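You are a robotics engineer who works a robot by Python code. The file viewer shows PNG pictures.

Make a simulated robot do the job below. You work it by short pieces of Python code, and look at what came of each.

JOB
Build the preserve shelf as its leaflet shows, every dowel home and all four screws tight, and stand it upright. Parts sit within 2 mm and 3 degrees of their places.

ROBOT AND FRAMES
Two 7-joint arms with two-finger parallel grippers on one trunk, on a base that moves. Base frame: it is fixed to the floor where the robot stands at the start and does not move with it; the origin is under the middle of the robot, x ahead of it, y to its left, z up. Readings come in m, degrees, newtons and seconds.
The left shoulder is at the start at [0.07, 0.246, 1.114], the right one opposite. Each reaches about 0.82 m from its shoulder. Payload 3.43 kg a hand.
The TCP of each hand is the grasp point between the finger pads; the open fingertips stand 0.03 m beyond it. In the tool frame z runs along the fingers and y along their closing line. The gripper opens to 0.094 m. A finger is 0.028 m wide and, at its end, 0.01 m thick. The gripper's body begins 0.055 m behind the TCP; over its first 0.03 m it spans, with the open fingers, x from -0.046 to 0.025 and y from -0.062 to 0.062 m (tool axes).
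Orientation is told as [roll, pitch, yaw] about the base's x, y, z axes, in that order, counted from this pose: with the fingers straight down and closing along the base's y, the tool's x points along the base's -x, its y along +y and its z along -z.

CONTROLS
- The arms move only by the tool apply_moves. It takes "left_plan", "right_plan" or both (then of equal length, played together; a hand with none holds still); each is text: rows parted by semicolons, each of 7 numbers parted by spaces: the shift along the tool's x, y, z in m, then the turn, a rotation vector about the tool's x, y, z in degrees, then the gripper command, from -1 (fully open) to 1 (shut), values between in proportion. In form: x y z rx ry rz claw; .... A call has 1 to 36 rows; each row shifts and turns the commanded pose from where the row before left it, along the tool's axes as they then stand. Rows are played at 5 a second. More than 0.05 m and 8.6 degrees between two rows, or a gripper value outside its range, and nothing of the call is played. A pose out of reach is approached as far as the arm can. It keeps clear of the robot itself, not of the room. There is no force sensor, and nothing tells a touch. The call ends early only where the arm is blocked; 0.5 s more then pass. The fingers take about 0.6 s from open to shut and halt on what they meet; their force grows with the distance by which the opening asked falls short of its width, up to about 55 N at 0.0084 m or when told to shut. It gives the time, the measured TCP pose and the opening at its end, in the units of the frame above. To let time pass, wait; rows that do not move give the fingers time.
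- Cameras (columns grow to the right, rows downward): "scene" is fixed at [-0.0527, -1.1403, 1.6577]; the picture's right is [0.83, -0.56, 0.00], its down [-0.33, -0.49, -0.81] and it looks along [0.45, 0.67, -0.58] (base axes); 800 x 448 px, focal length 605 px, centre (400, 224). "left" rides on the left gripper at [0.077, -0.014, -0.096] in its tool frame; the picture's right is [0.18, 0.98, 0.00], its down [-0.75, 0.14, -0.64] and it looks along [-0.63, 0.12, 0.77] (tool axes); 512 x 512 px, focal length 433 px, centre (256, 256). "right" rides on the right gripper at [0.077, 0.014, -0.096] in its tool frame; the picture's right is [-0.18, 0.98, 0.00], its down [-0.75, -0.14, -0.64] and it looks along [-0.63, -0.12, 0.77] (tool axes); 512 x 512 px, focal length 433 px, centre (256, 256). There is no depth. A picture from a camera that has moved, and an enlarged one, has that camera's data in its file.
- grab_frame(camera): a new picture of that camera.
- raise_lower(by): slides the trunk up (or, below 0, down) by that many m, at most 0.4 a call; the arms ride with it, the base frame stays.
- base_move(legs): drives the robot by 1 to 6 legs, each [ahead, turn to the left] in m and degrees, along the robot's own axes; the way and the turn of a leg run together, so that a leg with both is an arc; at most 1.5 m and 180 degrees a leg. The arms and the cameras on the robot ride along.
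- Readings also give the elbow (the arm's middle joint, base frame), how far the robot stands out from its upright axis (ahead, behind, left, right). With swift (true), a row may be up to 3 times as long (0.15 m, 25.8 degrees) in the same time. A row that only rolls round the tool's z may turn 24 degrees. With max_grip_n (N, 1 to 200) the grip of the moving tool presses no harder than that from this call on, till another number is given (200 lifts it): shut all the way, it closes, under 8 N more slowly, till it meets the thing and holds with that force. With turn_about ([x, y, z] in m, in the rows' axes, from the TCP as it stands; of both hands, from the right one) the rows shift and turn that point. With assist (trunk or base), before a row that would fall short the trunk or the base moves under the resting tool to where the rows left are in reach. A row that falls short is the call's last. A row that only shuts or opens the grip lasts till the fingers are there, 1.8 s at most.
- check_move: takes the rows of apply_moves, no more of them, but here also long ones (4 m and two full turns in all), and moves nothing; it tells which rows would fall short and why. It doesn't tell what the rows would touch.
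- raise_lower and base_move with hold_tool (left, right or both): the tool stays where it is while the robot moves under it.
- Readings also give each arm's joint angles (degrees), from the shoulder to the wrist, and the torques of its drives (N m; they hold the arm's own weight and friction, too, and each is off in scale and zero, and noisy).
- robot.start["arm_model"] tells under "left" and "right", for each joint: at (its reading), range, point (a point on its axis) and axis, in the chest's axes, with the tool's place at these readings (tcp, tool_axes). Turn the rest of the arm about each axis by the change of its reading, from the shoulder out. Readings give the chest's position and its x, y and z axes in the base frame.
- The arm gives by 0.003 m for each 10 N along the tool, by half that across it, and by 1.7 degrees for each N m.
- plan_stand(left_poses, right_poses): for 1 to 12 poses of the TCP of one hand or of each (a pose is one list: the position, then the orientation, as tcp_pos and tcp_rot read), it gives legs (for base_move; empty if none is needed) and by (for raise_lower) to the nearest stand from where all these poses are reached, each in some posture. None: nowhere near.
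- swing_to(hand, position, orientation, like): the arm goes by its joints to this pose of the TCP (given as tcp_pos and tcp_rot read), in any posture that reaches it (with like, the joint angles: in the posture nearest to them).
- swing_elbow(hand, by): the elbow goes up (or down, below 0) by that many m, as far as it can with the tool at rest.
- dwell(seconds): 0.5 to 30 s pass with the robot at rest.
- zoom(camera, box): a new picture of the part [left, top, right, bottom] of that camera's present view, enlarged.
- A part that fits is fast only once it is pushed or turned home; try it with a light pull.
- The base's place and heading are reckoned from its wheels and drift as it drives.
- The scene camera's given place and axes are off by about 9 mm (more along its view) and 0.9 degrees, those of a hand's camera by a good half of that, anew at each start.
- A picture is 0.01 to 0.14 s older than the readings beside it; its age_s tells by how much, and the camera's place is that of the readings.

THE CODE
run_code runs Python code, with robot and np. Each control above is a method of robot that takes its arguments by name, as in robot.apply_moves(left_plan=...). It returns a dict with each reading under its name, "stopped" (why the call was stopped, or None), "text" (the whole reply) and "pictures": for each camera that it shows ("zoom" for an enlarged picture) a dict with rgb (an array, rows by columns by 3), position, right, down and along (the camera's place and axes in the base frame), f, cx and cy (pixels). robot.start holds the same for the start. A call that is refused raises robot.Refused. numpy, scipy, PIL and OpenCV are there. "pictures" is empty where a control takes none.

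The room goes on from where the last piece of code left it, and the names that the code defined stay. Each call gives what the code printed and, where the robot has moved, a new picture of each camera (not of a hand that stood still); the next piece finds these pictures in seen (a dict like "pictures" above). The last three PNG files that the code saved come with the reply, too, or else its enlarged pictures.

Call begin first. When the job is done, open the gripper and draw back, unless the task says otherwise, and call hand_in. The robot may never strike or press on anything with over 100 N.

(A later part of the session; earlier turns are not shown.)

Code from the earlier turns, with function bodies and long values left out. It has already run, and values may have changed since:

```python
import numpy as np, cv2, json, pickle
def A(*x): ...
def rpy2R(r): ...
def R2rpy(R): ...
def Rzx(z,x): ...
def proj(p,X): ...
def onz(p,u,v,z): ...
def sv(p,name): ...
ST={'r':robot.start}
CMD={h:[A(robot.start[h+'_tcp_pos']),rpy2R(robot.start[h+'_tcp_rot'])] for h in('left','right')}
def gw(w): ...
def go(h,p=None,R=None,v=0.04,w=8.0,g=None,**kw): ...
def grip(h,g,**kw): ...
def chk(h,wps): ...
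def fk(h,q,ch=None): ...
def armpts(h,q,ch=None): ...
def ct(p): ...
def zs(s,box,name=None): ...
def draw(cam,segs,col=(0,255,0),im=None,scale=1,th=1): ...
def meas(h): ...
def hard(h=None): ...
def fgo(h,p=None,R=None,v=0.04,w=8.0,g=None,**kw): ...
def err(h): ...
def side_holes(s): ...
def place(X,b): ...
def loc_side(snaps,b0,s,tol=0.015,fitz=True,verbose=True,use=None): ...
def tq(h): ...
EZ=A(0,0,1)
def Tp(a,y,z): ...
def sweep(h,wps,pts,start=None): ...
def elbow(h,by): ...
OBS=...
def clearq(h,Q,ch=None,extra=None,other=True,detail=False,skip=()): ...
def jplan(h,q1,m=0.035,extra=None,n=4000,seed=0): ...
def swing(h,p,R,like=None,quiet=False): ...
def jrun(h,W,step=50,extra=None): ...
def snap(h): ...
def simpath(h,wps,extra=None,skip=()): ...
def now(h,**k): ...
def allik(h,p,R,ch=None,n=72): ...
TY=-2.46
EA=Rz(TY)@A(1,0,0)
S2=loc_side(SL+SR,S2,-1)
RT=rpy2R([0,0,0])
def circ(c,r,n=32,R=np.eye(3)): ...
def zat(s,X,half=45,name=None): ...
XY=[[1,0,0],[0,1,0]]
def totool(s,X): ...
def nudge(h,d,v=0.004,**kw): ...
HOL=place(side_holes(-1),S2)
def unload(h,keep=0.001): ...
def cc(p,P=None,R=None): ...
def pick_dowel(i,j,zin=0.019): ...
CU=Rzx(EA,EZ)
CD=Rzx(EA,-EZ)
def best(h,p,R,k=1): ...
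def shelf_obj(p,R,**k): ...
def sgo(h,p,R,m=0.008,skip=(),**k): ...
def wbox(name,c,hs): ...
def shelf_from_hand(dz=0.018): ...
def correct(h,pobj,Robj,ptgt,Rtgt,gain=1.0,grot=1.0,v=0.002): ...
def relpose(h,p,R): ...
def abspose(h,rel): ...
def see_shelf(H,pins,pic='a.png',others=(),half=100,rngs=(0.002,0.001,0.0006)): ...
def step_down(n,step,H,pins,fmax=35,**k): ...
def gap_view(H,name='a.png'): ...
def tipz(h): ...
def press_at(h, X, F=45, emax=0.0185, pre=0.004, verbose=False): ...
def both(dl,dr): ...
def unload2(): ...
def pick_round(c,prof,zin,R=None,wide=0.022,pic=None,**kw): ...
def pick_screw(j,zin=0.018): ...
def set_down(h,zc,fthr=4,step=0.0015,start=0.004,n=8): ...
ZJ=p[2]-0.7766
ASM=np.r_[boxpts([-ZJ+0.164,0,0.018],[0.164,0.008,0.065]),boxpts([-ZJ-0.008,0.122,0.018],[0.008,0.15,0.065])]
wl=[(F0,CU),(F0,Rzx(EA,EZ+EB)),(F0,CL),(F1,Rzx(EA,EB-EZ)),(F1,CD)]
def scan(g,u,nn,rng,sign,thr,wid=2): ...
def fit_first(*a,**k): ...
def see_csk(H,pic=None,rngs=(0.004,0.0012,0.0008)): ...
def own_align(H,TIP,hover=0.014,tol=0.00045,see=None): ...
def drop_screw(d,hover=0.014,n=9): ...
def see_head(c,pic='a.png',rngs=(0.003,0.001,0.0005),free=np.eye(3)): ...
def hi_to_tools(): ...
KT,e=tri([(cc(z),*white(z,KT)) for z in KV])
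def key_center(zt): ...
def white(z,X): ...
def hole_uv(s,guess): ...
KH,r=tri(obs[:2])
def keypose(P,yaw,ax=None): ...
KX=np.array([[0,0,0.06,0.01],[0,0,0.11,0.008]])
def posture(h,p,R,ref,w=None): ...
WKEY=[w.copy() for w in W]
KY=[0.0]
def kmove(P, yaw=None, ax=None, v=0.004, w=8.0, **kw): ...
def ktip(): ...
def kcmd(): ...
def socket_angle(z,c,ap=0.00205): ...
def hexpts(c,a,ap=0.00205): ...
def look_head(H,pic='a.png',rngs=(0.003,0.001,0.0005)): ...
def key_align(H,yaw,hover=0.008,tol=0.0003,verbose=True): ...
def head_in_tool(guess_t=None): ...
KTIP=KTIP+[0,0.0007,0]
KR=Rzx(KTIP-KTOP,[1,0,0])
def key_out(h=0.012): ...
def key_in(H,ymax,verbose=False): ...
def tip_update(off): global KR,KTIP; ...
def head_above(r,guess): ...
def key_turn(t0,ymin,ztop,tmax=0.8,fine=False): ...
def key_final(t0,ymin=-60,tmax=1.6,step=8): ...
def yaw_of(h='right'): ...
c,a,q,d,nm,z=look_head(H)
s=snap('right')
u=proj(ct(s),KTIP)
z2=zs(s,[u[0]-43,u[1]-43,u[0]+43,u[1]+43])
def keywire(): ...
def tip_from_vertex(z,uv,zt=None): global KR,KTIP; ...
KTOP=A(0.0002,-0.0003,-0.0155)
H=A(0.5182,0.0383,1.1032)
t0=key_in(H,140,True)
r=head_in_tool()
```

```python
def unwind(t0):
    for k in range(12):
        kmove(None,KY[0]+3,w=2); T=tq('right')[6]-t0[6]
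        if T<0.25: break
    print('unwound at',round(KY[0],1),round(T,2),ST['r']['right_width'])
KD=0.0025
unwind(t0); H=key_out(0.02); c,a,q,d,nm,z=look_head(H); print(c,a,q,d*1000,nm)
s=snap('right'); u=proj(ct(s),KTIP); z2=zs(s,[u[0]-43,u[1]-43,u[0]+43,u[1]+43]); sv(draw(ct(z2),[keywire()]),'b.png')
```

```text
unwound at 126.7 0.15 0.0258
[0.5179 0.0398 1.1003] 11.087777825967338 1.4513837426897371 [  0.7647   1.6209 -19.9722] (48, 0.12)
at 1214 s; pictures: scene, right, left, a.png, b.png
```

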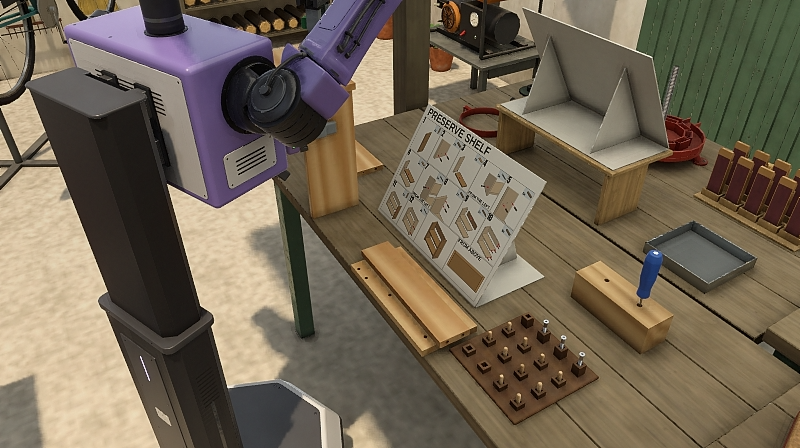

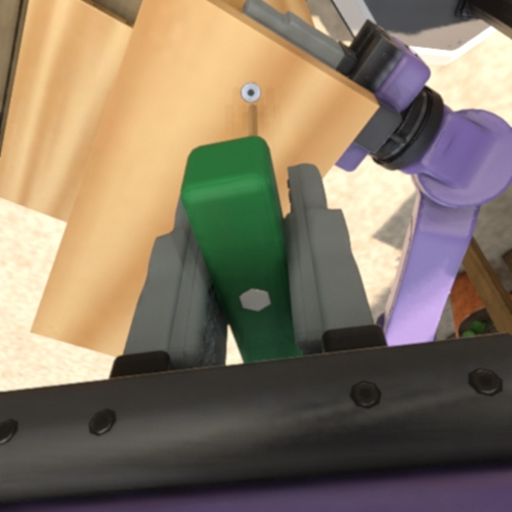

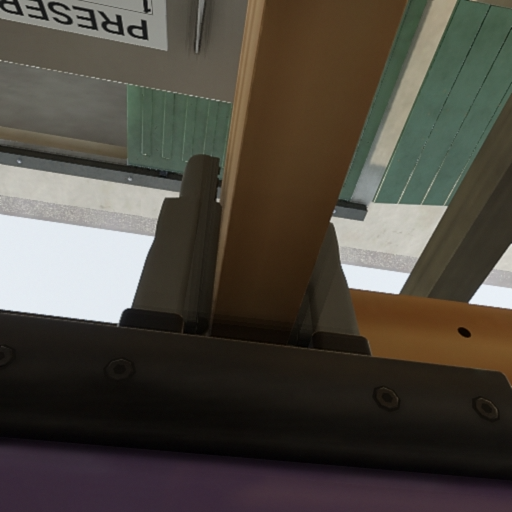

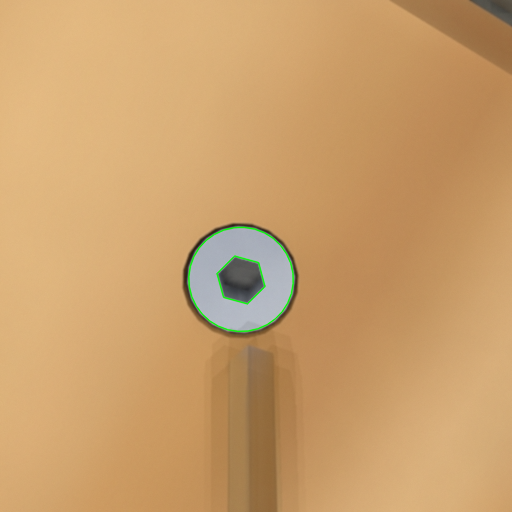

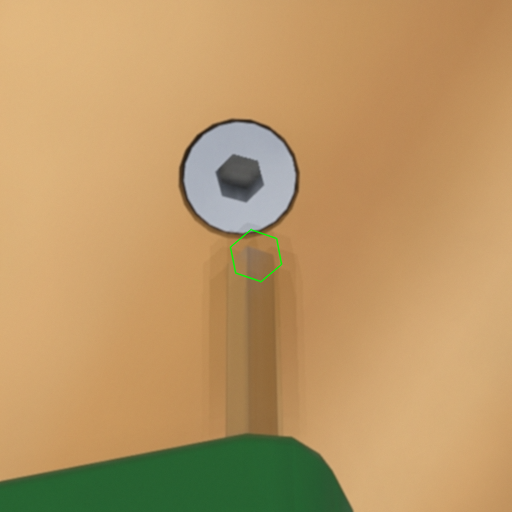

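```python
KTOP=A(-0.0002,-0.0003,-0.018); tip_from_vertex(z2,(246.5,247),0.1123)
def snug(t0,Tmax=2.6,wmax=0.036,n=22,ez0=0.0035):
    Ts=[]
    for k in range(n):
        kmove(kcmd()+[0,0,np.clip((err('right')[0][2]*1e-3-ez0)*0.3,-0.0008,0.0008)],KY[0]-3,w=2); T=tq('right')[6]-t0[6]; Ts.append(T)
        print(round(KY[0],1),round(T,2),err('left')[1].round(1),ST['r']['right_width'],ST['r']['left_width'],err('right')[0].round(1))
        if np.mean(Ts[-2:])>Tmax or ST['r']['right_width']>wmax or ST['r']['left_width']>0.0235: break
H=A(0.5182,0.0388,1.1030)
t0=key_in(H,140,True); snug(t0)
r=head_in_tool(); print('pic',head_above(r,0.0),r[0]*1000); sv(r[3],'b.png')
```

```text
tip [  3.7189  -0.2313 112.3   ]
  d [-0.55 -0.68 -8.05] (43, 0.04)
  d [-0.58  0.81 -8.52] (43, 0.06)
  d [-0.52  0.73 -8.67] (45, 0.07)
  d [ 0.33 -0.6  -8.02] (45, 0.06)
  d [ 0.09 -0.27 -8.01] (47, 0.06)
 in: socket 10.9 q 1.44 yaw 131 d [ 0.1 -0.3 -8. ] depth 3.6 [-0.06 -0.11  2.45] (44, 0.07) [ 0.3 -3.2  7.8]
127.9 0.3 [-0.1 -0.4 -0.1] 0.0255 0.0204 [1.1 1.6 3.3]
124.9 1.07 [-0.1 -0.3 -1. ] 0.0255 0.0204 [0.6 1.2 3.6]
121.9 1.36 [-0.2 -0.3 -2.2] 0.0255 0.0204 [0.6 1.  3.3]
118.9 2.24 [-0.1 -0.3 -3. ] 0.0257 0.0204 [ 0.3 -0.   3.3]
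115.9 2.12 [-0.2 -0.4 -3.3] 0.0276 0.0204 [0.7 1.6 3.1]
112.9 2.31 [-0.2 -0.3 -3.3] 0.0281 0.0202 [-0.2  0.9  3.1]
109.9 2.4 [-0.2 -0.3 -3.5] 0.0286 0.0202 [0.7 0.4 3.4]
106.9 2.34 [-0.2 -0.3 -3.5] 0.0295 0.0203 [0.4 0.7 2.8]
103.9 2.67 [-0.3 -0.3 -3.8] 0.0303 0.0203 [1.  0.4 2.8]
100.9 2.79 [-0.3 -0.3 -3.9] 0.0304 0.0203 [0.7 0.6 3.2]
pic -0.00026386728826860857 [-0.0604  0.6113  2.5002]
at 1232 s; pictures: scene, right, left, a.png, b.png
```

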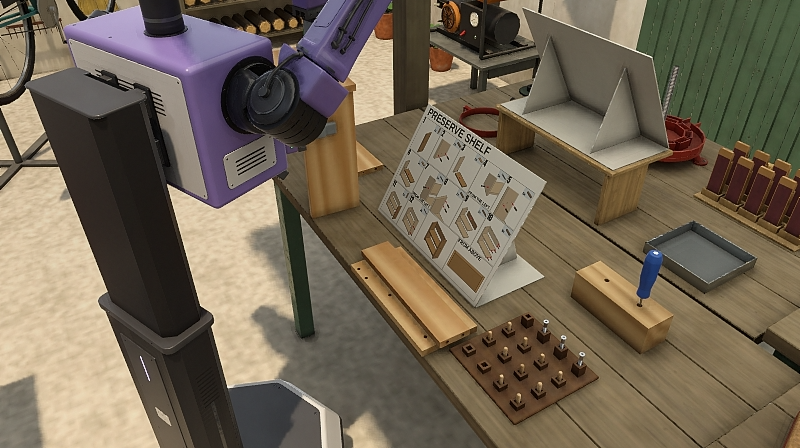

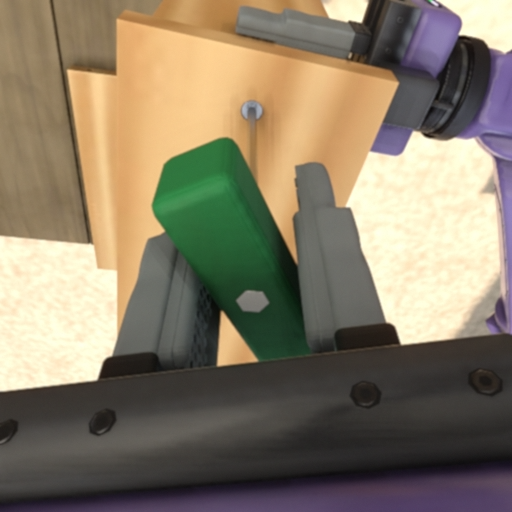

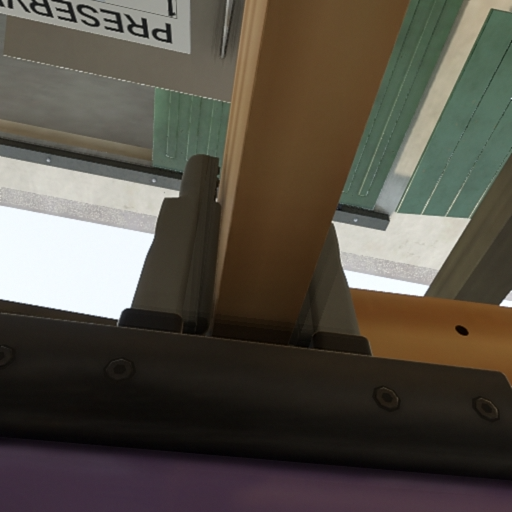

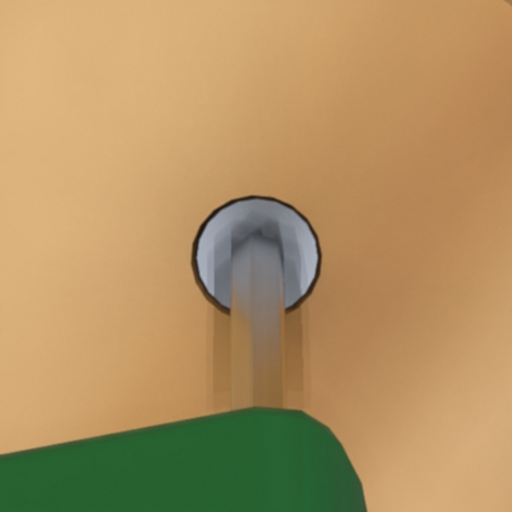

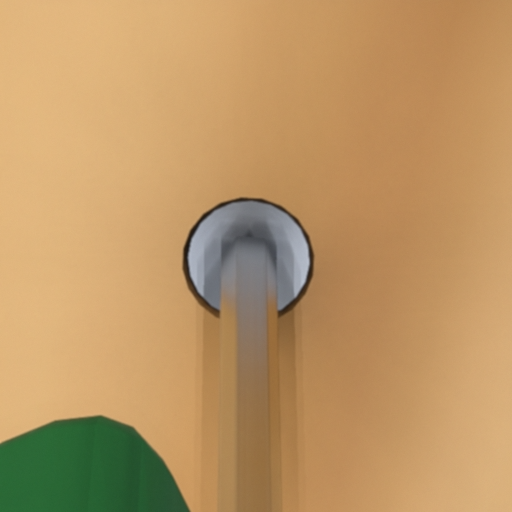

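```python
unwind(t0); H=key_out(0.02); c,a,q,d,nm,z=look_head(H); print(c,a,q,d*1000,nm)
s=snap('right'); u=proj(ct(s),KTIP); z2=zs(s,[u[0]-43,u[1]-43,u[0]+43,u[1]+43]); sv(draw(ct(z2),[keywire()]),'b.png')
kmove(kcmd()+[0,0,0.05],0,v=0.01); print(ST['r']['right_joint angles'])
def key_back():
    sgo('right',A(0.60,-0.05,1.30),RT); print(ST['r']['right_joint angles'])
    for q in WKEY[3:1:-1]:
        p,R=fk('right',q); swing('right',p,R,q)
key_back()
p,R=keypose(KH+[0,0,0.13],-3); print(p,simpath('right',[(A(0.78,-0.56,1.16),RT),(p,R)],extra=KX),chk('right',[(A(0.78,-0.56,1.16),RT)]))
```

```text
unwound at 121.9 0.09 0.0258
[0.5175 0.0392 1.101 ] 5.96185573394147 1.4491425117226902 [  0.6702   0.6389 -19.6735] (48, 0.1)
[160.0, 0.0, 46.7, 88.7, 10.7, -92.1, 96.7]
[159.1, 12.4, 38.2, 89.1, 7.2, -97.8, 88.0]
right q [150.6, 43.4, 44.0, 94.2, -14.5, -111.0, 90.1] elbow [0.4657, -0.4569, 1.4357] (array([0.6516, 0.3214, 0.2053]), array([-0.1666,  0.0306, -0.0704]))
right q [157.0, 58.3, 22.6, 91.7, -28.8, -103.3, 65.9] elbow [0.4465, -0.5243, 1.3868] (array([0.1125, 0.1998, 0.0647]), array([ 0.1252, -0.181 , -0.0287]))
[ 0.8163 -0.5868  1.0729] {'leaflet': 0.032, 'table': 0.177, 'tray': 0.19, 'tools': -0.005, 'post': 0.715, 'riser': 0.188, 'bench': 0.333, 's1': 0.303, 'asm_top': 0.375, 'asm_v': 0.391, 'chest': 0.215, 'col': 0.247, 'other': 0.41} every row is in reach
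at 1249 s; pictures: scene, right, left, a.png, b.png
```

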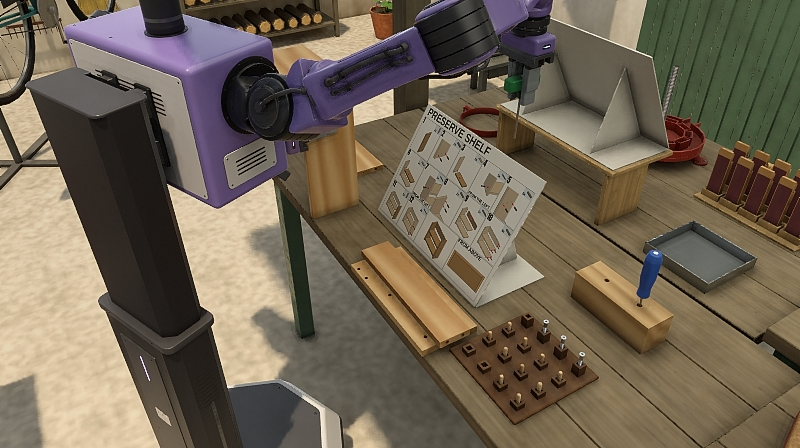

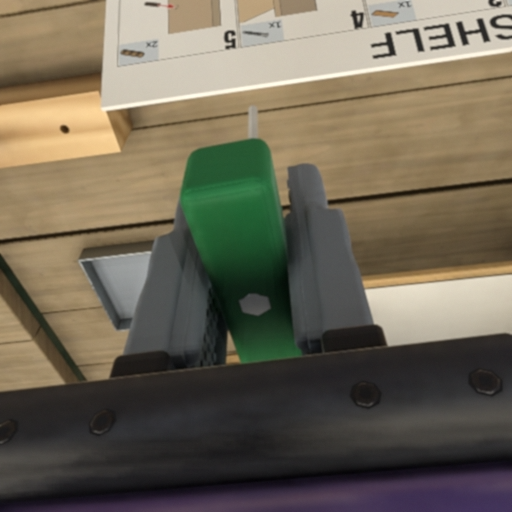

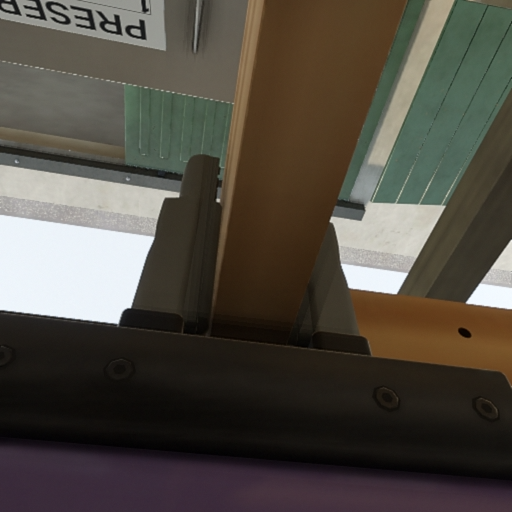

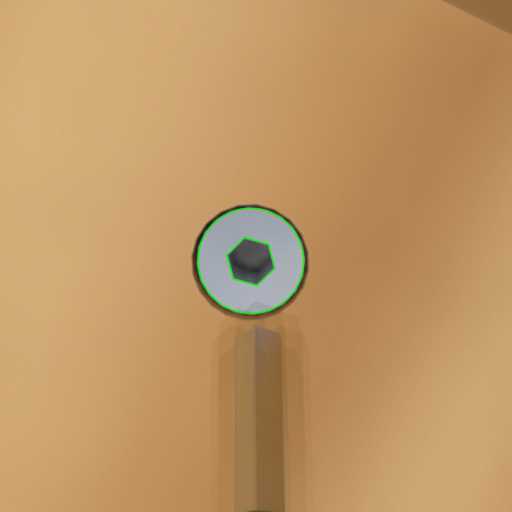

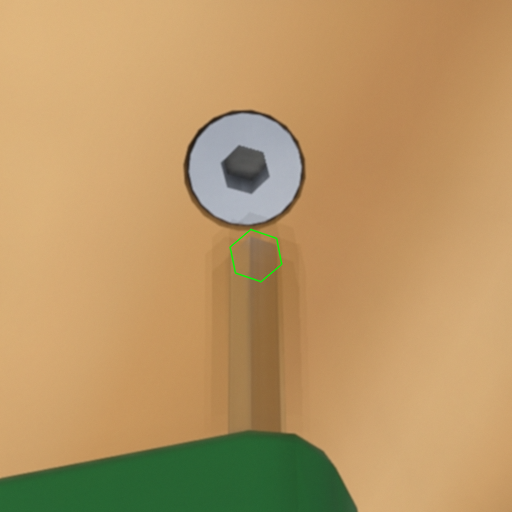

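```python
KTOP=A(-0.001,-0.0003,-0.0195); tip_from_vertex(z2,(250.5,236),0.1108)
def key_to_block():
    sgo('right',A(0.78,-0.56,1.16),RT,skip=('tools',)); KY[0]=-3
    sgo('right',*keypose(KH+[0,0,0.06],-3),skip=('tools',),v=0.02); print(ST['r']['right_joint angles'],now('right'))
    for k in range(5):
        s=snap('right'); z=zat(s,KH,43); c,n,m=fit_first([cc(z)],KH,EZ,[(0,0.0056)],XY,(0.004,0.0012,0.0008),sign=-1,chan=0,open_end=False,thr=2.0)
        d=CMD['right'][1]@(totool(s,c)-KTIP); print(c,n,m,(d*1000).round(1))
        if k>0 and np.hypot(*d[:2])<0.0006: break
        kmove(kcmd()+(d+[0,0,0.016] if k==0 else d*[.6,.6,0]),v=0.008)
    sv(draw(cc(z),[circ(c,0.0056)]),'a.png'); return d
d=key_to_block()
```

```text
tip [  3.7395  -0.1408 110.8   ]
[116.8, 63.5, 25.2, 49.1, -29.8, -80.2, 17.8] {'leaflet': 0.055, 'table': 0.189, 'tray': 0.194, 'tools': 0.007, 'post': 0.907, 'riser': 0.189, 'bench': 0.311, 's1': 0.3, 'asm_top': 0.412, 'asm_v': 0.431, 'chest': 0.218, 'col': 0.261, 'other': 0.402}
[ 0.8165 -0.5876  0.8306] 48 0.17 [  0.5  -0.8 -59.5]
[ 0.8162 -0.5881  0.8306] 48 0.17 [ -1.2  -0.6 -16.4]
[ 0.8165 -0.5872  0.8306] 48 0.17 [ -0.7   0.1 -16.7]
[ 0.8162 -0.5873  0.8306] 48 0.17 [ -0.8   0.1 -16.3]
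[ 0.816  -0.5874  0.8306] 48 0.16 [ -0.2   0.6 -16.6]
at 1257 s; pictures: scene, right, left, a.png
```

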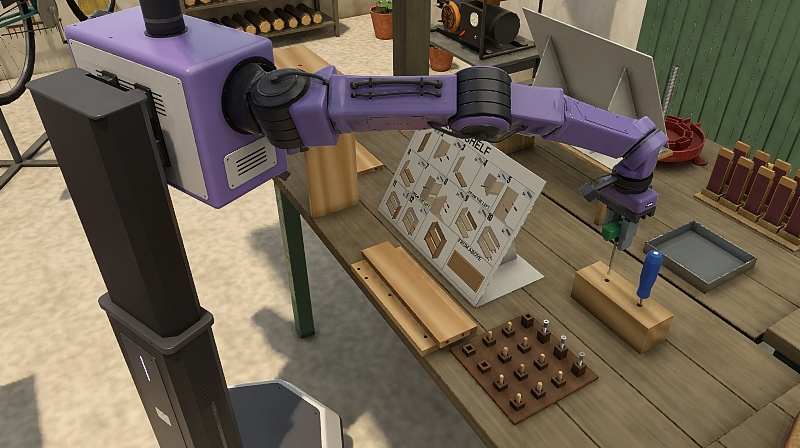

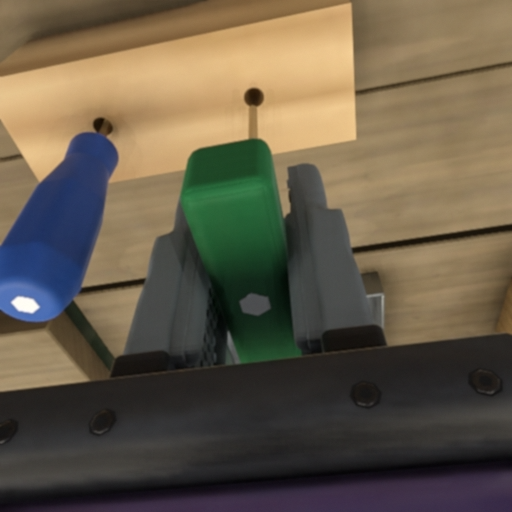

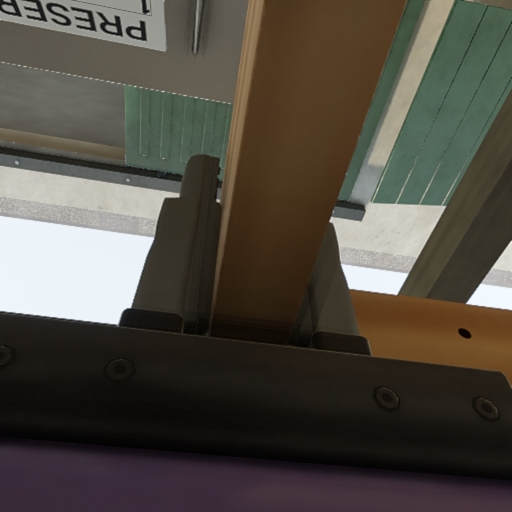

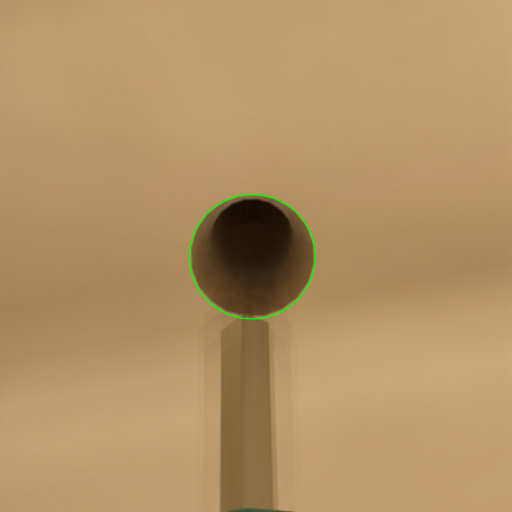

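```python
def key_drop(d):
    P=kcmd(); zb=P[2]+d[2]-(KH[2]-0.7668)
    for z_ in np.linspace(P[2],zb+0.001,6)[1:]:
        kmove([P[0],P[1],z_],v=0.004); e=err('right')[0]; print(round(z_,4),e.round(1),ST['r']['right_joint angles'][3])
        if e[2]>3.5: raise RuntimeError('resistance')
    grip('right',gw(0.045)); go('right'); nudge('right',[0,0,0.05],v=0.008)
    s=snap('right'); z=zat(s,KT,45); X=onz(cc(z),*white(z,KT),KT[2]); print('top',X); sv(s,'a.png'); return X
KT=key_drop(d)
```

```text
0.8312 [ 1.1 -0.9 -0.4] 44.8
0.8153 [ 0.6 -0.3 -0.3] 42.8
0.7994 [ 0.3 -0.5 -0.4] 40.1
0.7836 [ 0.8 -0.  -0.1] 36.7
0.7677 [ 1.   0.5 -1.2] 32.4
blob [  175   204   130   108 10055]
top [ 0.8193 -0.5871  0.8971]
at 1268 s; pictures: scene, right, left, a.png
```

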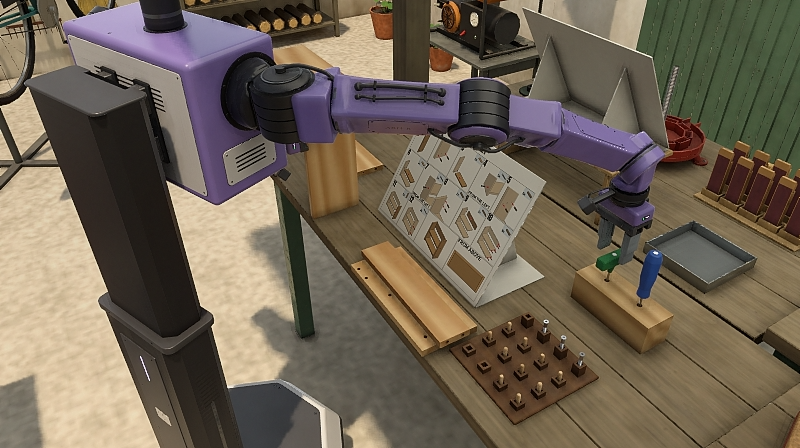

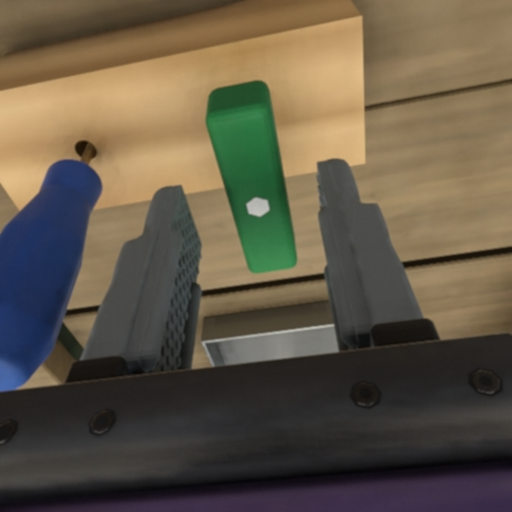

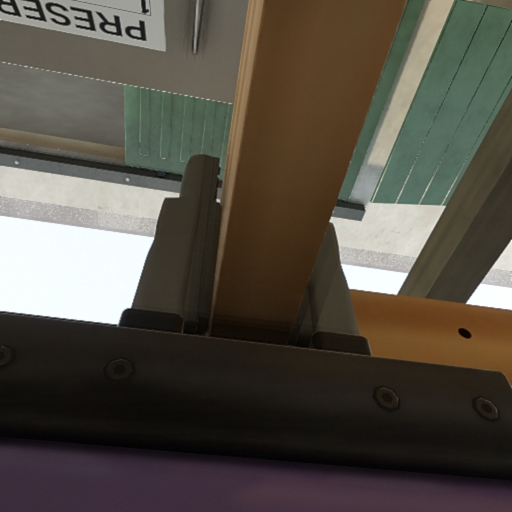

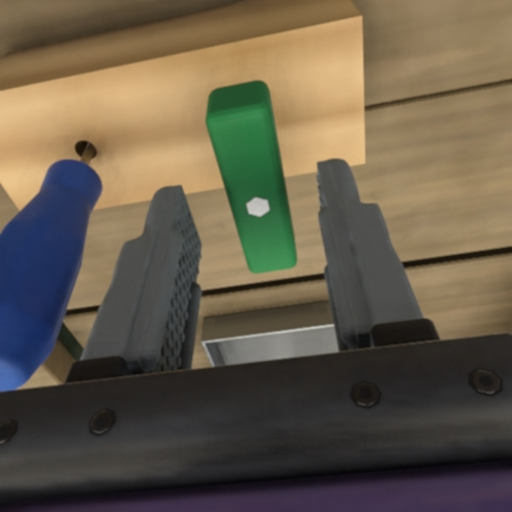

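```python
sgo('right',A(0.78,-0.57,1.06),RT,skip=('tools',)); sgo('right',A(0.62,-0.58,1.06),RT); print(ST['r']['right_joint angles'],ST['r']['chest position'])
print(len(wl)); 
for w in wl: print(w[0],R2rpy(w[1]).round(1))
print(ASM.shape,ASM.min(0),ASM.max(0),ZJ,OBS)
```

```text
[139.5, 121.4, 59.7, 106.0, -55.3, -140.4, 62.5] [0.127, -0.1225, 1.2552]
5
solution.py:74: UserWarning: Gimbal lock detected. Setting third angle to zero since it is not possible to uniquely determine all angles.
[0.506  0.1879 0.96  ] [-177.5   90.     0. ]
[0.506  0.1879 0.96  ] [ 90.   45.  -92.5]
[0.506  0.1879 0.96  ] [ 90.    0.  -92.5]
[0.506  0.1879 1.03  ] [ 90.  -45.  -92.5]
[0.506  0.1879 1.03  ] [ -2.5 -90.    0. ]
(196, 3) [-0.101 -0.028 -0.047] [0.243 0.272 0.083] 0.08504205050802127 {'table': ([0, -1.6, 0.7], [1.4, 0.44, 0.778]), 'tray': ([0.04, -0.73, 0.7], [0.26, -0.51, 0.82]), 'tools': ([0.35, -0.74, 0.7], [0.46, -0.52, 0.96]), 'post': ([0.48, 0.41, 0], [0.66, 0.6, 2.5]), 'riser': ([0.58, -0.39, 0.7], [0.9, 0.2, 1.25]), 'bench': ([0, -1.6, 0.7], [1.4, -0.95, 1.0]), 's1': ([0, -0.52, 0.7], [0.14, -0.17, 0.795]), 'asm_top': (array([0.0059, 0.0112, 1.0857]), array([0.1379, 0.3162, 1.1037])), 'asm_v': (array([0.0059, 0.0312, 0.7537]), array([0.1379, 0.0512, 1.1037]))}
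at 1271 s; pictures: scene, right, left
```

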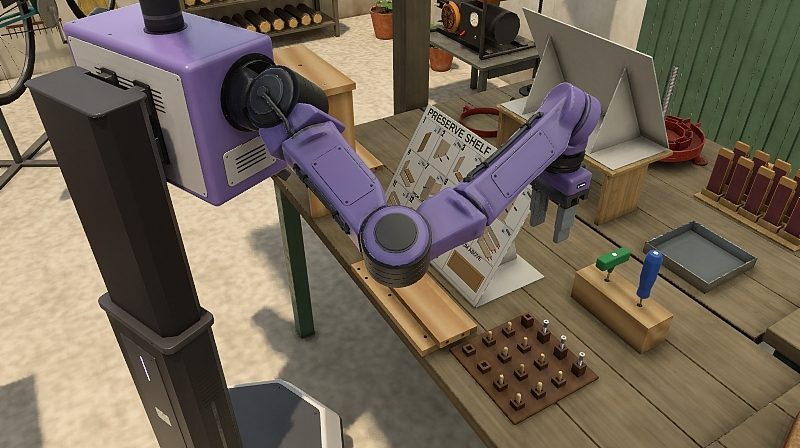

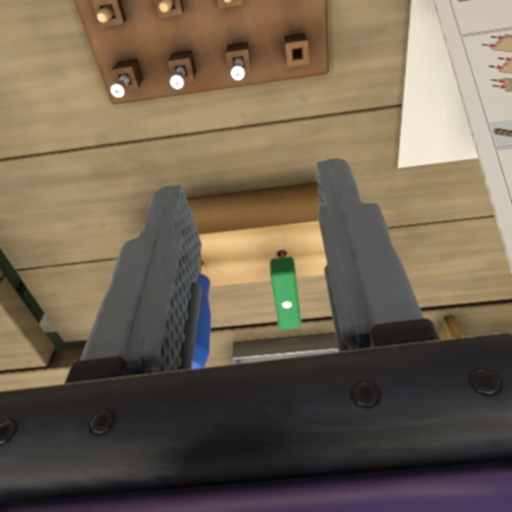

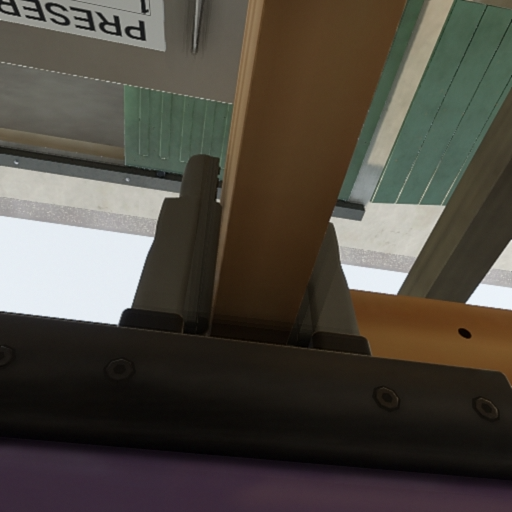

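```python
elbow('right',0.25)
for k in ('asm_top','asm_v'): OBS.pop(k)
p=CMD['left'][0]
back=[(A(p[0],p[1],1.03),CD),(wl[4][0],CD),wl[3],(wl[3][0],wl[2][1]),wl[2],wl[1],wl[0]]
for a,b in zip([CMD['left']]+back,back): sweep('left',[b],ASM,start=list(a))
print(R2rpy(CU),HOL[1],S2)
```

```text
right q [25.0, 125.7, 125.5, 105.8, -41.9, -71.8, 24.6] elbow [0.3216, -0.5792, 1.3971] (array([ 2.1743, -0.3547, -1.3158]), array([ 0.088 , -0.0076,  0.0555]))
leaflet 0.04 chest 0.202 zmin 0.767
leaflet 0.054 chest 0.207 zmin 0.787
leaflet 0.171 chest 0.234 zmin 0.787
leaflet 0.146 chest 0.229 zmin 0.864
leaflet 0.109 chest 0.23 zmin 0.932
leaflet 0.103 chest 0.167 zmin 0.869
leaflet 0.071 chest 0.157 zmin 0.855
[-177.54   90.      0.  ] [0.5236 0.1062 0.7766] [ 0.5217 -0.0158  0.7766 -0.9097]
at 1275 s; pictures: scene, left
```

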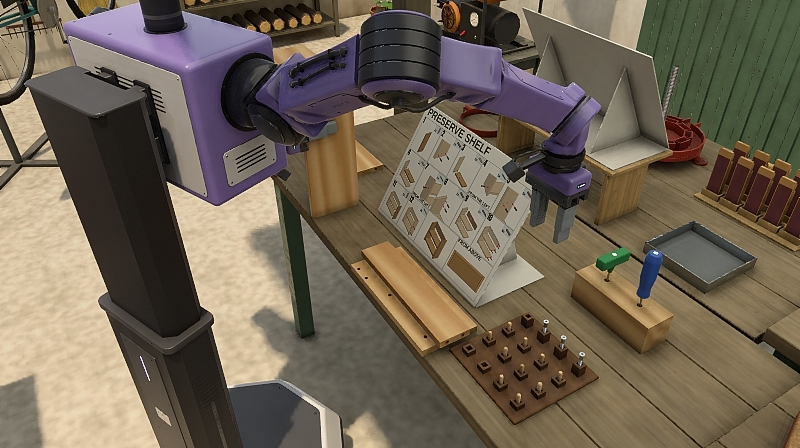

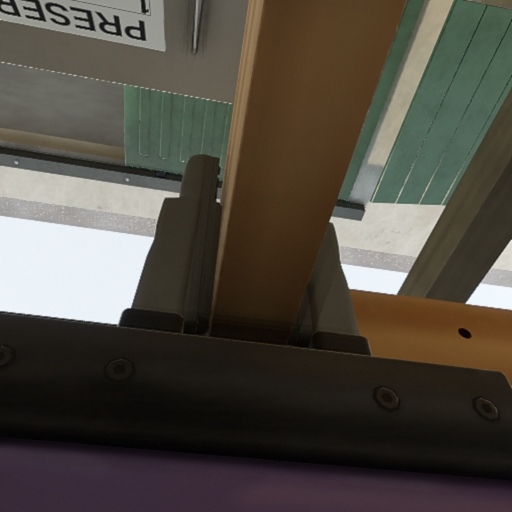

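```python
fgo('left',*back[0],v=0.006); print(err('left'))
for w in back[1:]:
    fgo('left',*w,v=0.02,w=5); print(ST['r']['left_joint angles'],ST['r']['left_width'],err('left')[1].round(1))
```

```text
(array([ 0.4282,  2.8732, -0.4595]), array([-0.0142, -0.0076, -0.0094]))
[35.1, 70.8, 99.3, 131.3, 132.7, -54.9, 131.0] 0.0204 [ 0.  -0.1  0.1]
[41.7, 70.8, 92.4, 131.3, 133.9, -56.9, 88.0] 0.0203 [-0.3 -0.   0.1]
[48.1, 70.8, 85.5, 131.2, 134.7, -59.2, 45.0] 0.0203 [-0.2 -0.2  0.3]
[41.2, 63.8, 84.6, 119.5, 125.0, -62.1, 53.4] 0.0203 [-0.2 -0.1  0.1]
[47.1, 63.3, 78.3, 119.2, 126.8, -64.5, 10.5] 0.0203 [-0.3 -0.1  0. ]
[51.3, 63.0, 73.7, 119.3, 128.0, -66.2, -33.1] 0.0203 [-0.2 -0.1 -0.2]
at 1289 s; pictures: scene, left
```

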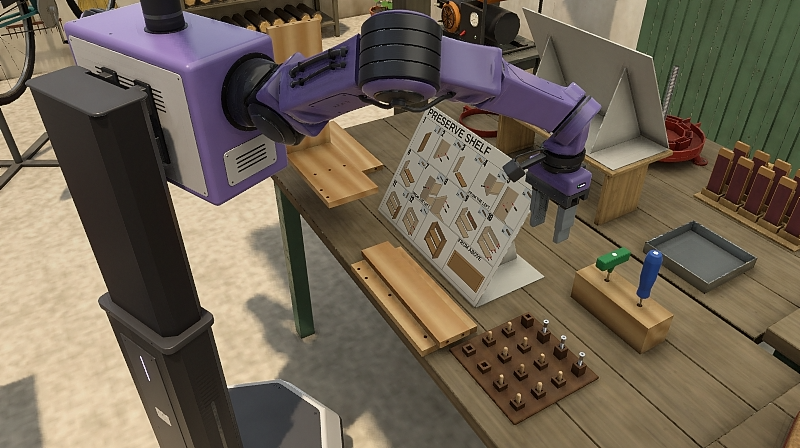

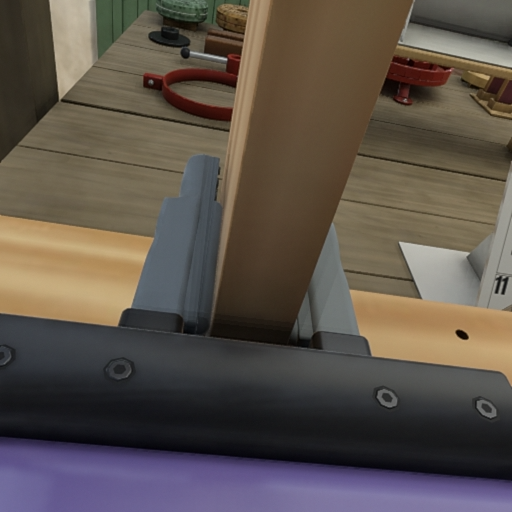

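```python
PD=Tp(0.072-0.018,0.107,0.0); print(PD)
sweep('left',[(A(PD[0],PD[1],0.90),CU)],ASM)
fgo('left',A(PD[0],PD[1],0.90),CU,v=0.015); set_down('left',0.7766+ZJ); unload('left',0.0005)
PA=meas('left'); print(PA[0],R2rpy(PA[1]))
grip('left',gw(0.04)); go('left'); fgo('left',CMD['left'][0]-EA*0.04,None,v=0.008); fgo('left',CMD['left'][0]-EA*0.06+[0,0,0.03],None,v=0.015); print(ST['r']['left_joint angles'],now('left'))
```

```text
[0.5065 0.1047 0.    ]
leaflet 0.037 chest 0.189 zmin 0.799
down: cmd -2.0 [ 0.5 -0.6  9.7] [2.8 1.9 1.8]
[0.5092 0.1065 0.8614] [  59.9697   89.6468 -122.7049]
[34.0, 53.9, 68.9, 116.1, 123.1, -86.2, -31.5] {'leaflet': 0.205, 'table': 0.095, 'tray': 0.565, 'tools': 0.694, 'post': 0.561, 'riser': 0.589, 'bench': 0.988, 's1': 0.241, 'chest': 0.11, 'col': 0.186, 'other': 0.561}
at 1300 s; pictures: scene, left
```

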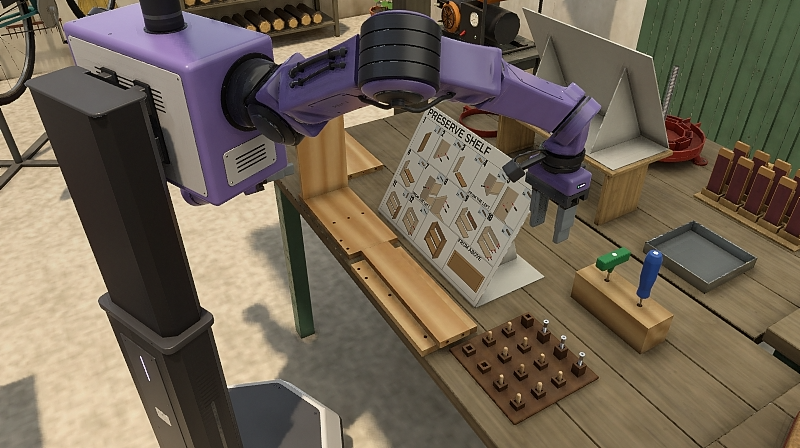

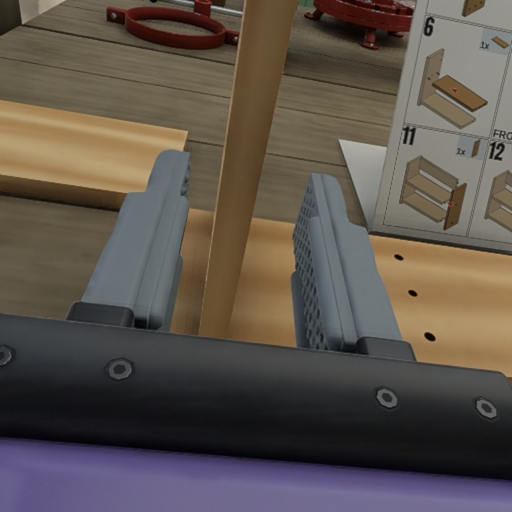

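```python
wbox('shA',A(0.527,0.106,0.933),(0.067,0.01,0.173))
grip('left',-1)
sgo('left',A(0.40,0.10,0.87),CU,v=0.02); sgo('left',A(0.38,-0.03,0.84),CU,v=0.02); sL1=snap('left'); print(ST['r']['left_joint angles'],now('left'))
sgo('left',A(0.36,-0.03,0.80),CU,v=0.02); sL2=snap('left'); print(ST['r']['left_joint angles'],now('left'))
S2=loc_side([sL1,sL2],A(0.5245,-0.016,0.7766,-2.6),-1,use=[3,4,5,6,7])
Q=allik('right',*CMD['right'],n=36)
for q in Q:
    if q[5]<0: print(q.round(),armpts('right',q)[3].round(2))
```

```text
[19.6, 29.2, 71.3, 99.1, 125.3, -96.1, -36.7] {'leaflet': 0.198, 'table': 0.059, 'tray': 0.419, 'tools': 0.574, 'post': 0.639, 'riser': 0.61, 'bench': 0.849, 's1': 0.091, 'shA': 0.08, 'chest': 0.109, 'col': 0.078, 'other': 0.482}
[16.4, 26.3, 70.2, 89.7, 123.5, -98.6, -29.7] {'leaflet': 0.195, 'table': 0.055, 'tray': 0.422, 'tools': 0.588, 'post': 0.657, 'riser': 0.631, 'bench': 0.85, 's1': 0.094, 'shA': 0.094, 'chest': 0.148, 'col': 0.06, 'other': 0.511}
side [ 0.5205 -0.0165  0.7754 -2.66  ] n 6 rms 0.16
[ -6. 144. 130. 106. -11. -51.  -5.] [ 0.39 -0.49  1.47]
[  2. 139. 130. 106. -23. -56.   6.] [ 0.36 -0.52  1.46]
[ 11. 133. 129. 106. -32. -62.  14.] [ 0.34 -0.55  1.44]
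[ 21. 128. 127. 106. -40. -69.  22.] [ 0.32 -0.57  1.41]
[ 33. 123. 122. 106. -45. -77.  29.] [ 0.31 -0.59  1.38]
[ 48. 119. 115. 106. -50. -86.  35.] [ 0.3  -0.61  1.34]
[ 65. 116. 105. 106. -53. -96.  40.] [ 0.29 -0.62  1.31]
[  84.  115.   93.  106.  -55. -106.   45.] [ 0.29 -0.62  1.27]
[ 105.  115.   80.  106.  -56. -116.   50.] [ 0.29 -0.62  1.23]
[ 123.  118.   69.  106.  -56. -128.   56.] [ 0.29 -0.61  1.19]
[ 139.  121.   60.  106.  -55. -141.   63.] [ 0.3  -0.6   1.15]
[ 151.  126.   55.  106.  -49. -157.   73.] [ 0.31 -0.58  1.12]
[  70.    1. -102.  106.  157. -136.  -31.] [ 0.55 -0.26  1.16]
[  79.   -1.  -97.  106.  142. -123.  -41.] [ 0.55 -0.25  1.2 ]
[  87.   -1.  -91.  106.  129. -112.  -48.] [ 0.56 -0.25  1.24]
[  95.   -1.  -86.  106.  118. -102.  -53.] [ 0.56 -0.25  1.28]
[104.   0. -80. 106. 106. -92. -56.] [ 0.55 -0.26  1.32]
[112.   2. -75. 106.  96. -83. -58.] [ 0.55 -0.27  1.36]
[120.   4. -70. 106.  85. -74. -58.] [ 0.53 -0.29  1.39]
[128.   8. -66. 106.  73. -66. -56.] [ 0.52 -0.31  1.42]
[136.  11. -62. 106.  61. -59. -52.] [ 0.5  -0.34  1.45]
[143.  16. -58. 106.  47. -54. -46.] [ 0.48 -0.36  1.46]
[151.  20. -55. 106.  33. -50. -38.] [ 0.46 -0.39  1.48]
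[158.  25. -53. 106.  17. -48. -27.] [ 0.43 -0.43  1.48]
[166.  30. -51. 106.   2. -48. -16.] [ 0.41 -0.46  1.48]
[ -57.   62. -111.  106.  -56. -128.   56.] [ 0.29 -0.61  1.19]
[ -41.   59. -120.  106.  -55. -141.   63.] [ 0.3  -0.6   1.15]
[ -28.   54. -125.  106.  -49. -157.   73.] [ 0.31 -0.58  1.11]
at 1305 s; pictures: scene, left
```

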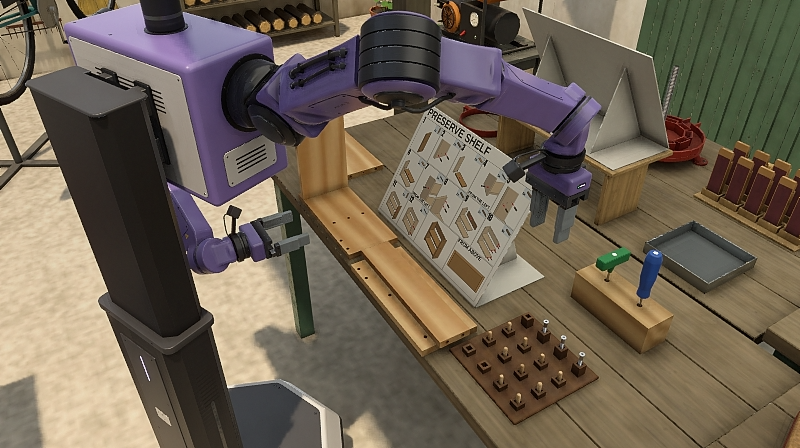

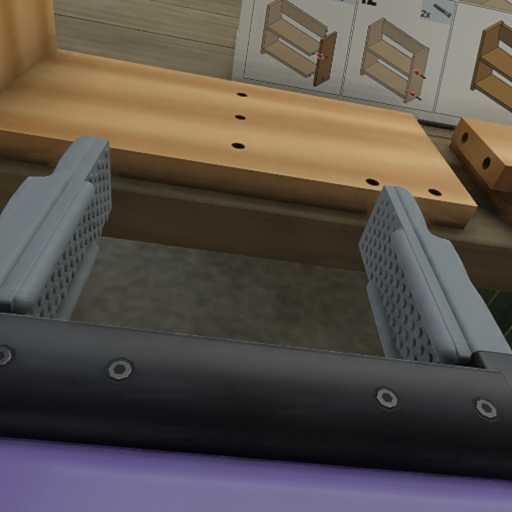

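```python
pt=A(0.57,-0.56,0.95); Q=allik('right',pt,RT,n=36)
for q in Q:
    if q[5]<0 and q[1]<90 and q[0]>100: print(q.round(),armpts('right',q)[3].round(2),clearq('right',q).round(3))
q1=posture('right',pt,RT,[150,35,-25,100,-5,-55,5])
W,good=jplan('right',q1,0.05,None,2500); print(good); 
for w in W: print(w.round(),fk('right',w)[0].round(2))
```

```text
[105.   4. -62. 115. 106. -68. -75.] [ 0.56 -0.27  1.32] [0.081]
[113.   8. -59. 115.  96. -58. -77.] [ 0.55 -0.3   1.35] [0.081]
[121.  13. -55. 115.  85. -49. -77.] [ 0.54 -0.33  1.38] [0.081]
[128.  19. -53. 115.  73. -41. -75.] [ 0.53 -0.36  1.41] [0.081]
[136.  24. -51. 115.  57. -33. -68.] [ 0.51 -0.39  1.42] [0.081]
[143.  30. -50. 115.  37. -27. -56.] [ 0.48 -0.43  1.44] [0.081]
[151.  35. -50. 115.  12. -25. -37.] [ 0.46 -0.46  1.44] [0.081]
[160.  41. -51. 115. -14. -26. -16.] [ 0.43 -0.49  1.44] [0.081]
[170.  47. -53. 115. -34. -30.   2.] [ 0.4  -0.52  1.43] [0.081]
plan clear 0.05 want 0.05 tcp box [ 0.52 -0.58  0.92] [ 0.62 -0.47  1.06]
True
[ 25. 126. 126. 106. -42. -72.  25.] [ 0.62 -0.58  1.06]
[ 46. 112. 108. 109. -47. -91.  14.] [ 0.57 -0.53  0.99]
[  85.  104.   73.  110.  -49. -122.    7.] [ 0.54 -0.52  0.96]
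[ 114.   80.   29.  109.  -45. -133.    4.] [ 0.53 -0.49  0.94]
[ 146.   70.   -9.  107.  -41. -103.   -3.] [ 0.53 -0.49  0.94]
[162.  43. -51. 115. -19. -27. -11.] [ 0.57 -0.56  0.95]
at 1305 s; pictures: none, as the robot has not moved
```

```python
jrun('right',W); go('right',pt,RT); hard('right'); print(ST['r']['right_joint angles'],ST['r']['right_elbow'])
HOL=place(side_holes(-1),S2); R90=rpy2R([0,0,90+TY])
for H in (HOL[3],HOL[5]):
    print(H); best('right',H+[0,0,0.04],R90)
```

```text
right q [162.4, 42.4, -51.1, 114.6, -18.7, -26.7, -11.2]
[162.4, 42.4, -51.1, 114.6, -18.8, -26.7, -11.1] [0.4272, -0.5012, 1.4399]
[ 0.4797 -0.0326  0.7754]
    s- w- [ 85.  15.  51. 103. -89. -62.  44.] 37
    s- w+ [ 25.  23. 115. 103.  -5. 114. 139.] 32
[ 0.5596 -0.0363  0.7754]
    s- w- [ 96.   9.  38.  92. -72. -46.  22.] 8
    s- w+ [ 19.  14. 136.  92. -18. 120. 116.] 8
at 1316 s; pictures: scene, right, left
```

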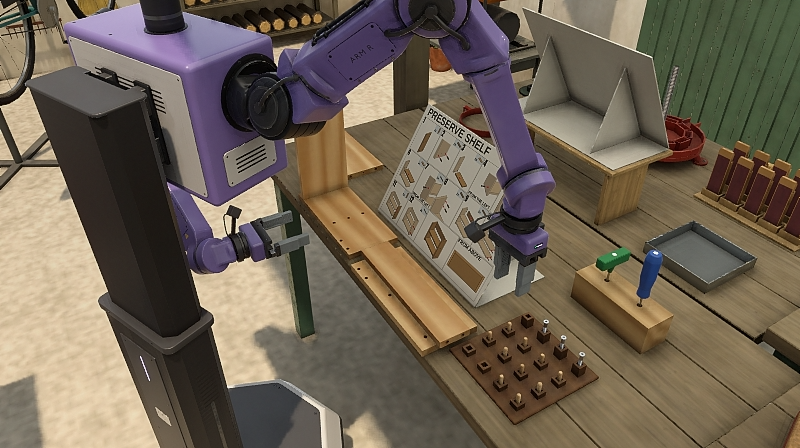

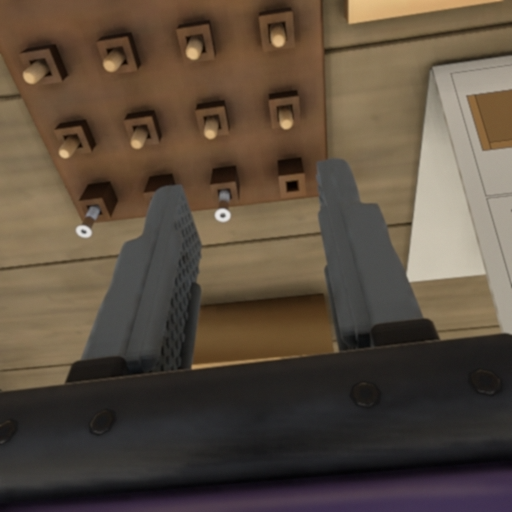

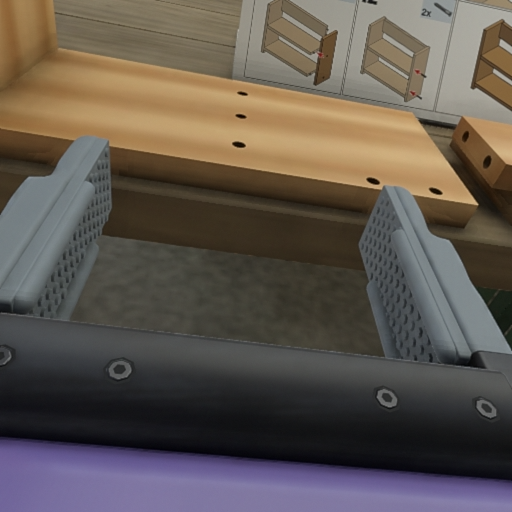

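```python
S2=loc_side([sL1,sL2],A(0.5245,-0.016,0.7766,-2.6),-1,use=[3,4,5,6,7],fitz=False); HOL=place(side_holes(-1),S2)
sgo('right',A(0.52,-0.62,0.90),RT,skip=('tray',)); pick_dowel(0,2); print(ST['r']['right_joint angles'])
def from_tray90(H):
    for p,R in [([0.54,-0.48,0.89],RT),([0.53,-0.33,0.89],rpy2R([0,0,45])),([0.52,-0.18,0.89],R90),(A(H[0],H[1],0.885),R90)]:
        sgo('right',A(p),R,skip=('tray',))
    print(ST['r']['right_joint angles'],now('right'))
from_tray90(HOL[5])
sR=snap('right'); S2=loc_side([sL1,sL2,sR],S2,-1,use=[3,4,5,6,7],fitz=False); HOL=place(side_holes(-1),S2)
```

```text
side [ 0.5183 -0.0163  0.7766 -2.6784] n 6 rms 0.31
picked at [ 0.4957 -0.6373  0.796 ] t [-0.  -0.1 39.7] [ 0.1 -0.1 18.5] w 0.0059
[161.2, 56.0, -65.1, 107.1, -3.9, -17.6, -43.2]
[123.3, -19.5, 15.8, 101.6, -3.2, -22.7, -27.9] {'leaflet': 0.07, 'table': 0.072, 'tray': 0.389, 'tools': 0.428, 'post': 0.503, 'riser': 0.391, 'bench': 0.717, 's1': 0.138, 'shA': 0.075, 'chest': 0.062, 'col': 0.114, 'other': 0.156}
side [ 0.5199 -0.0166  0.7766 -2.783 ] n 9 rms 0.8
at 1332 s; pictures: scene, right, left, pick.png
```

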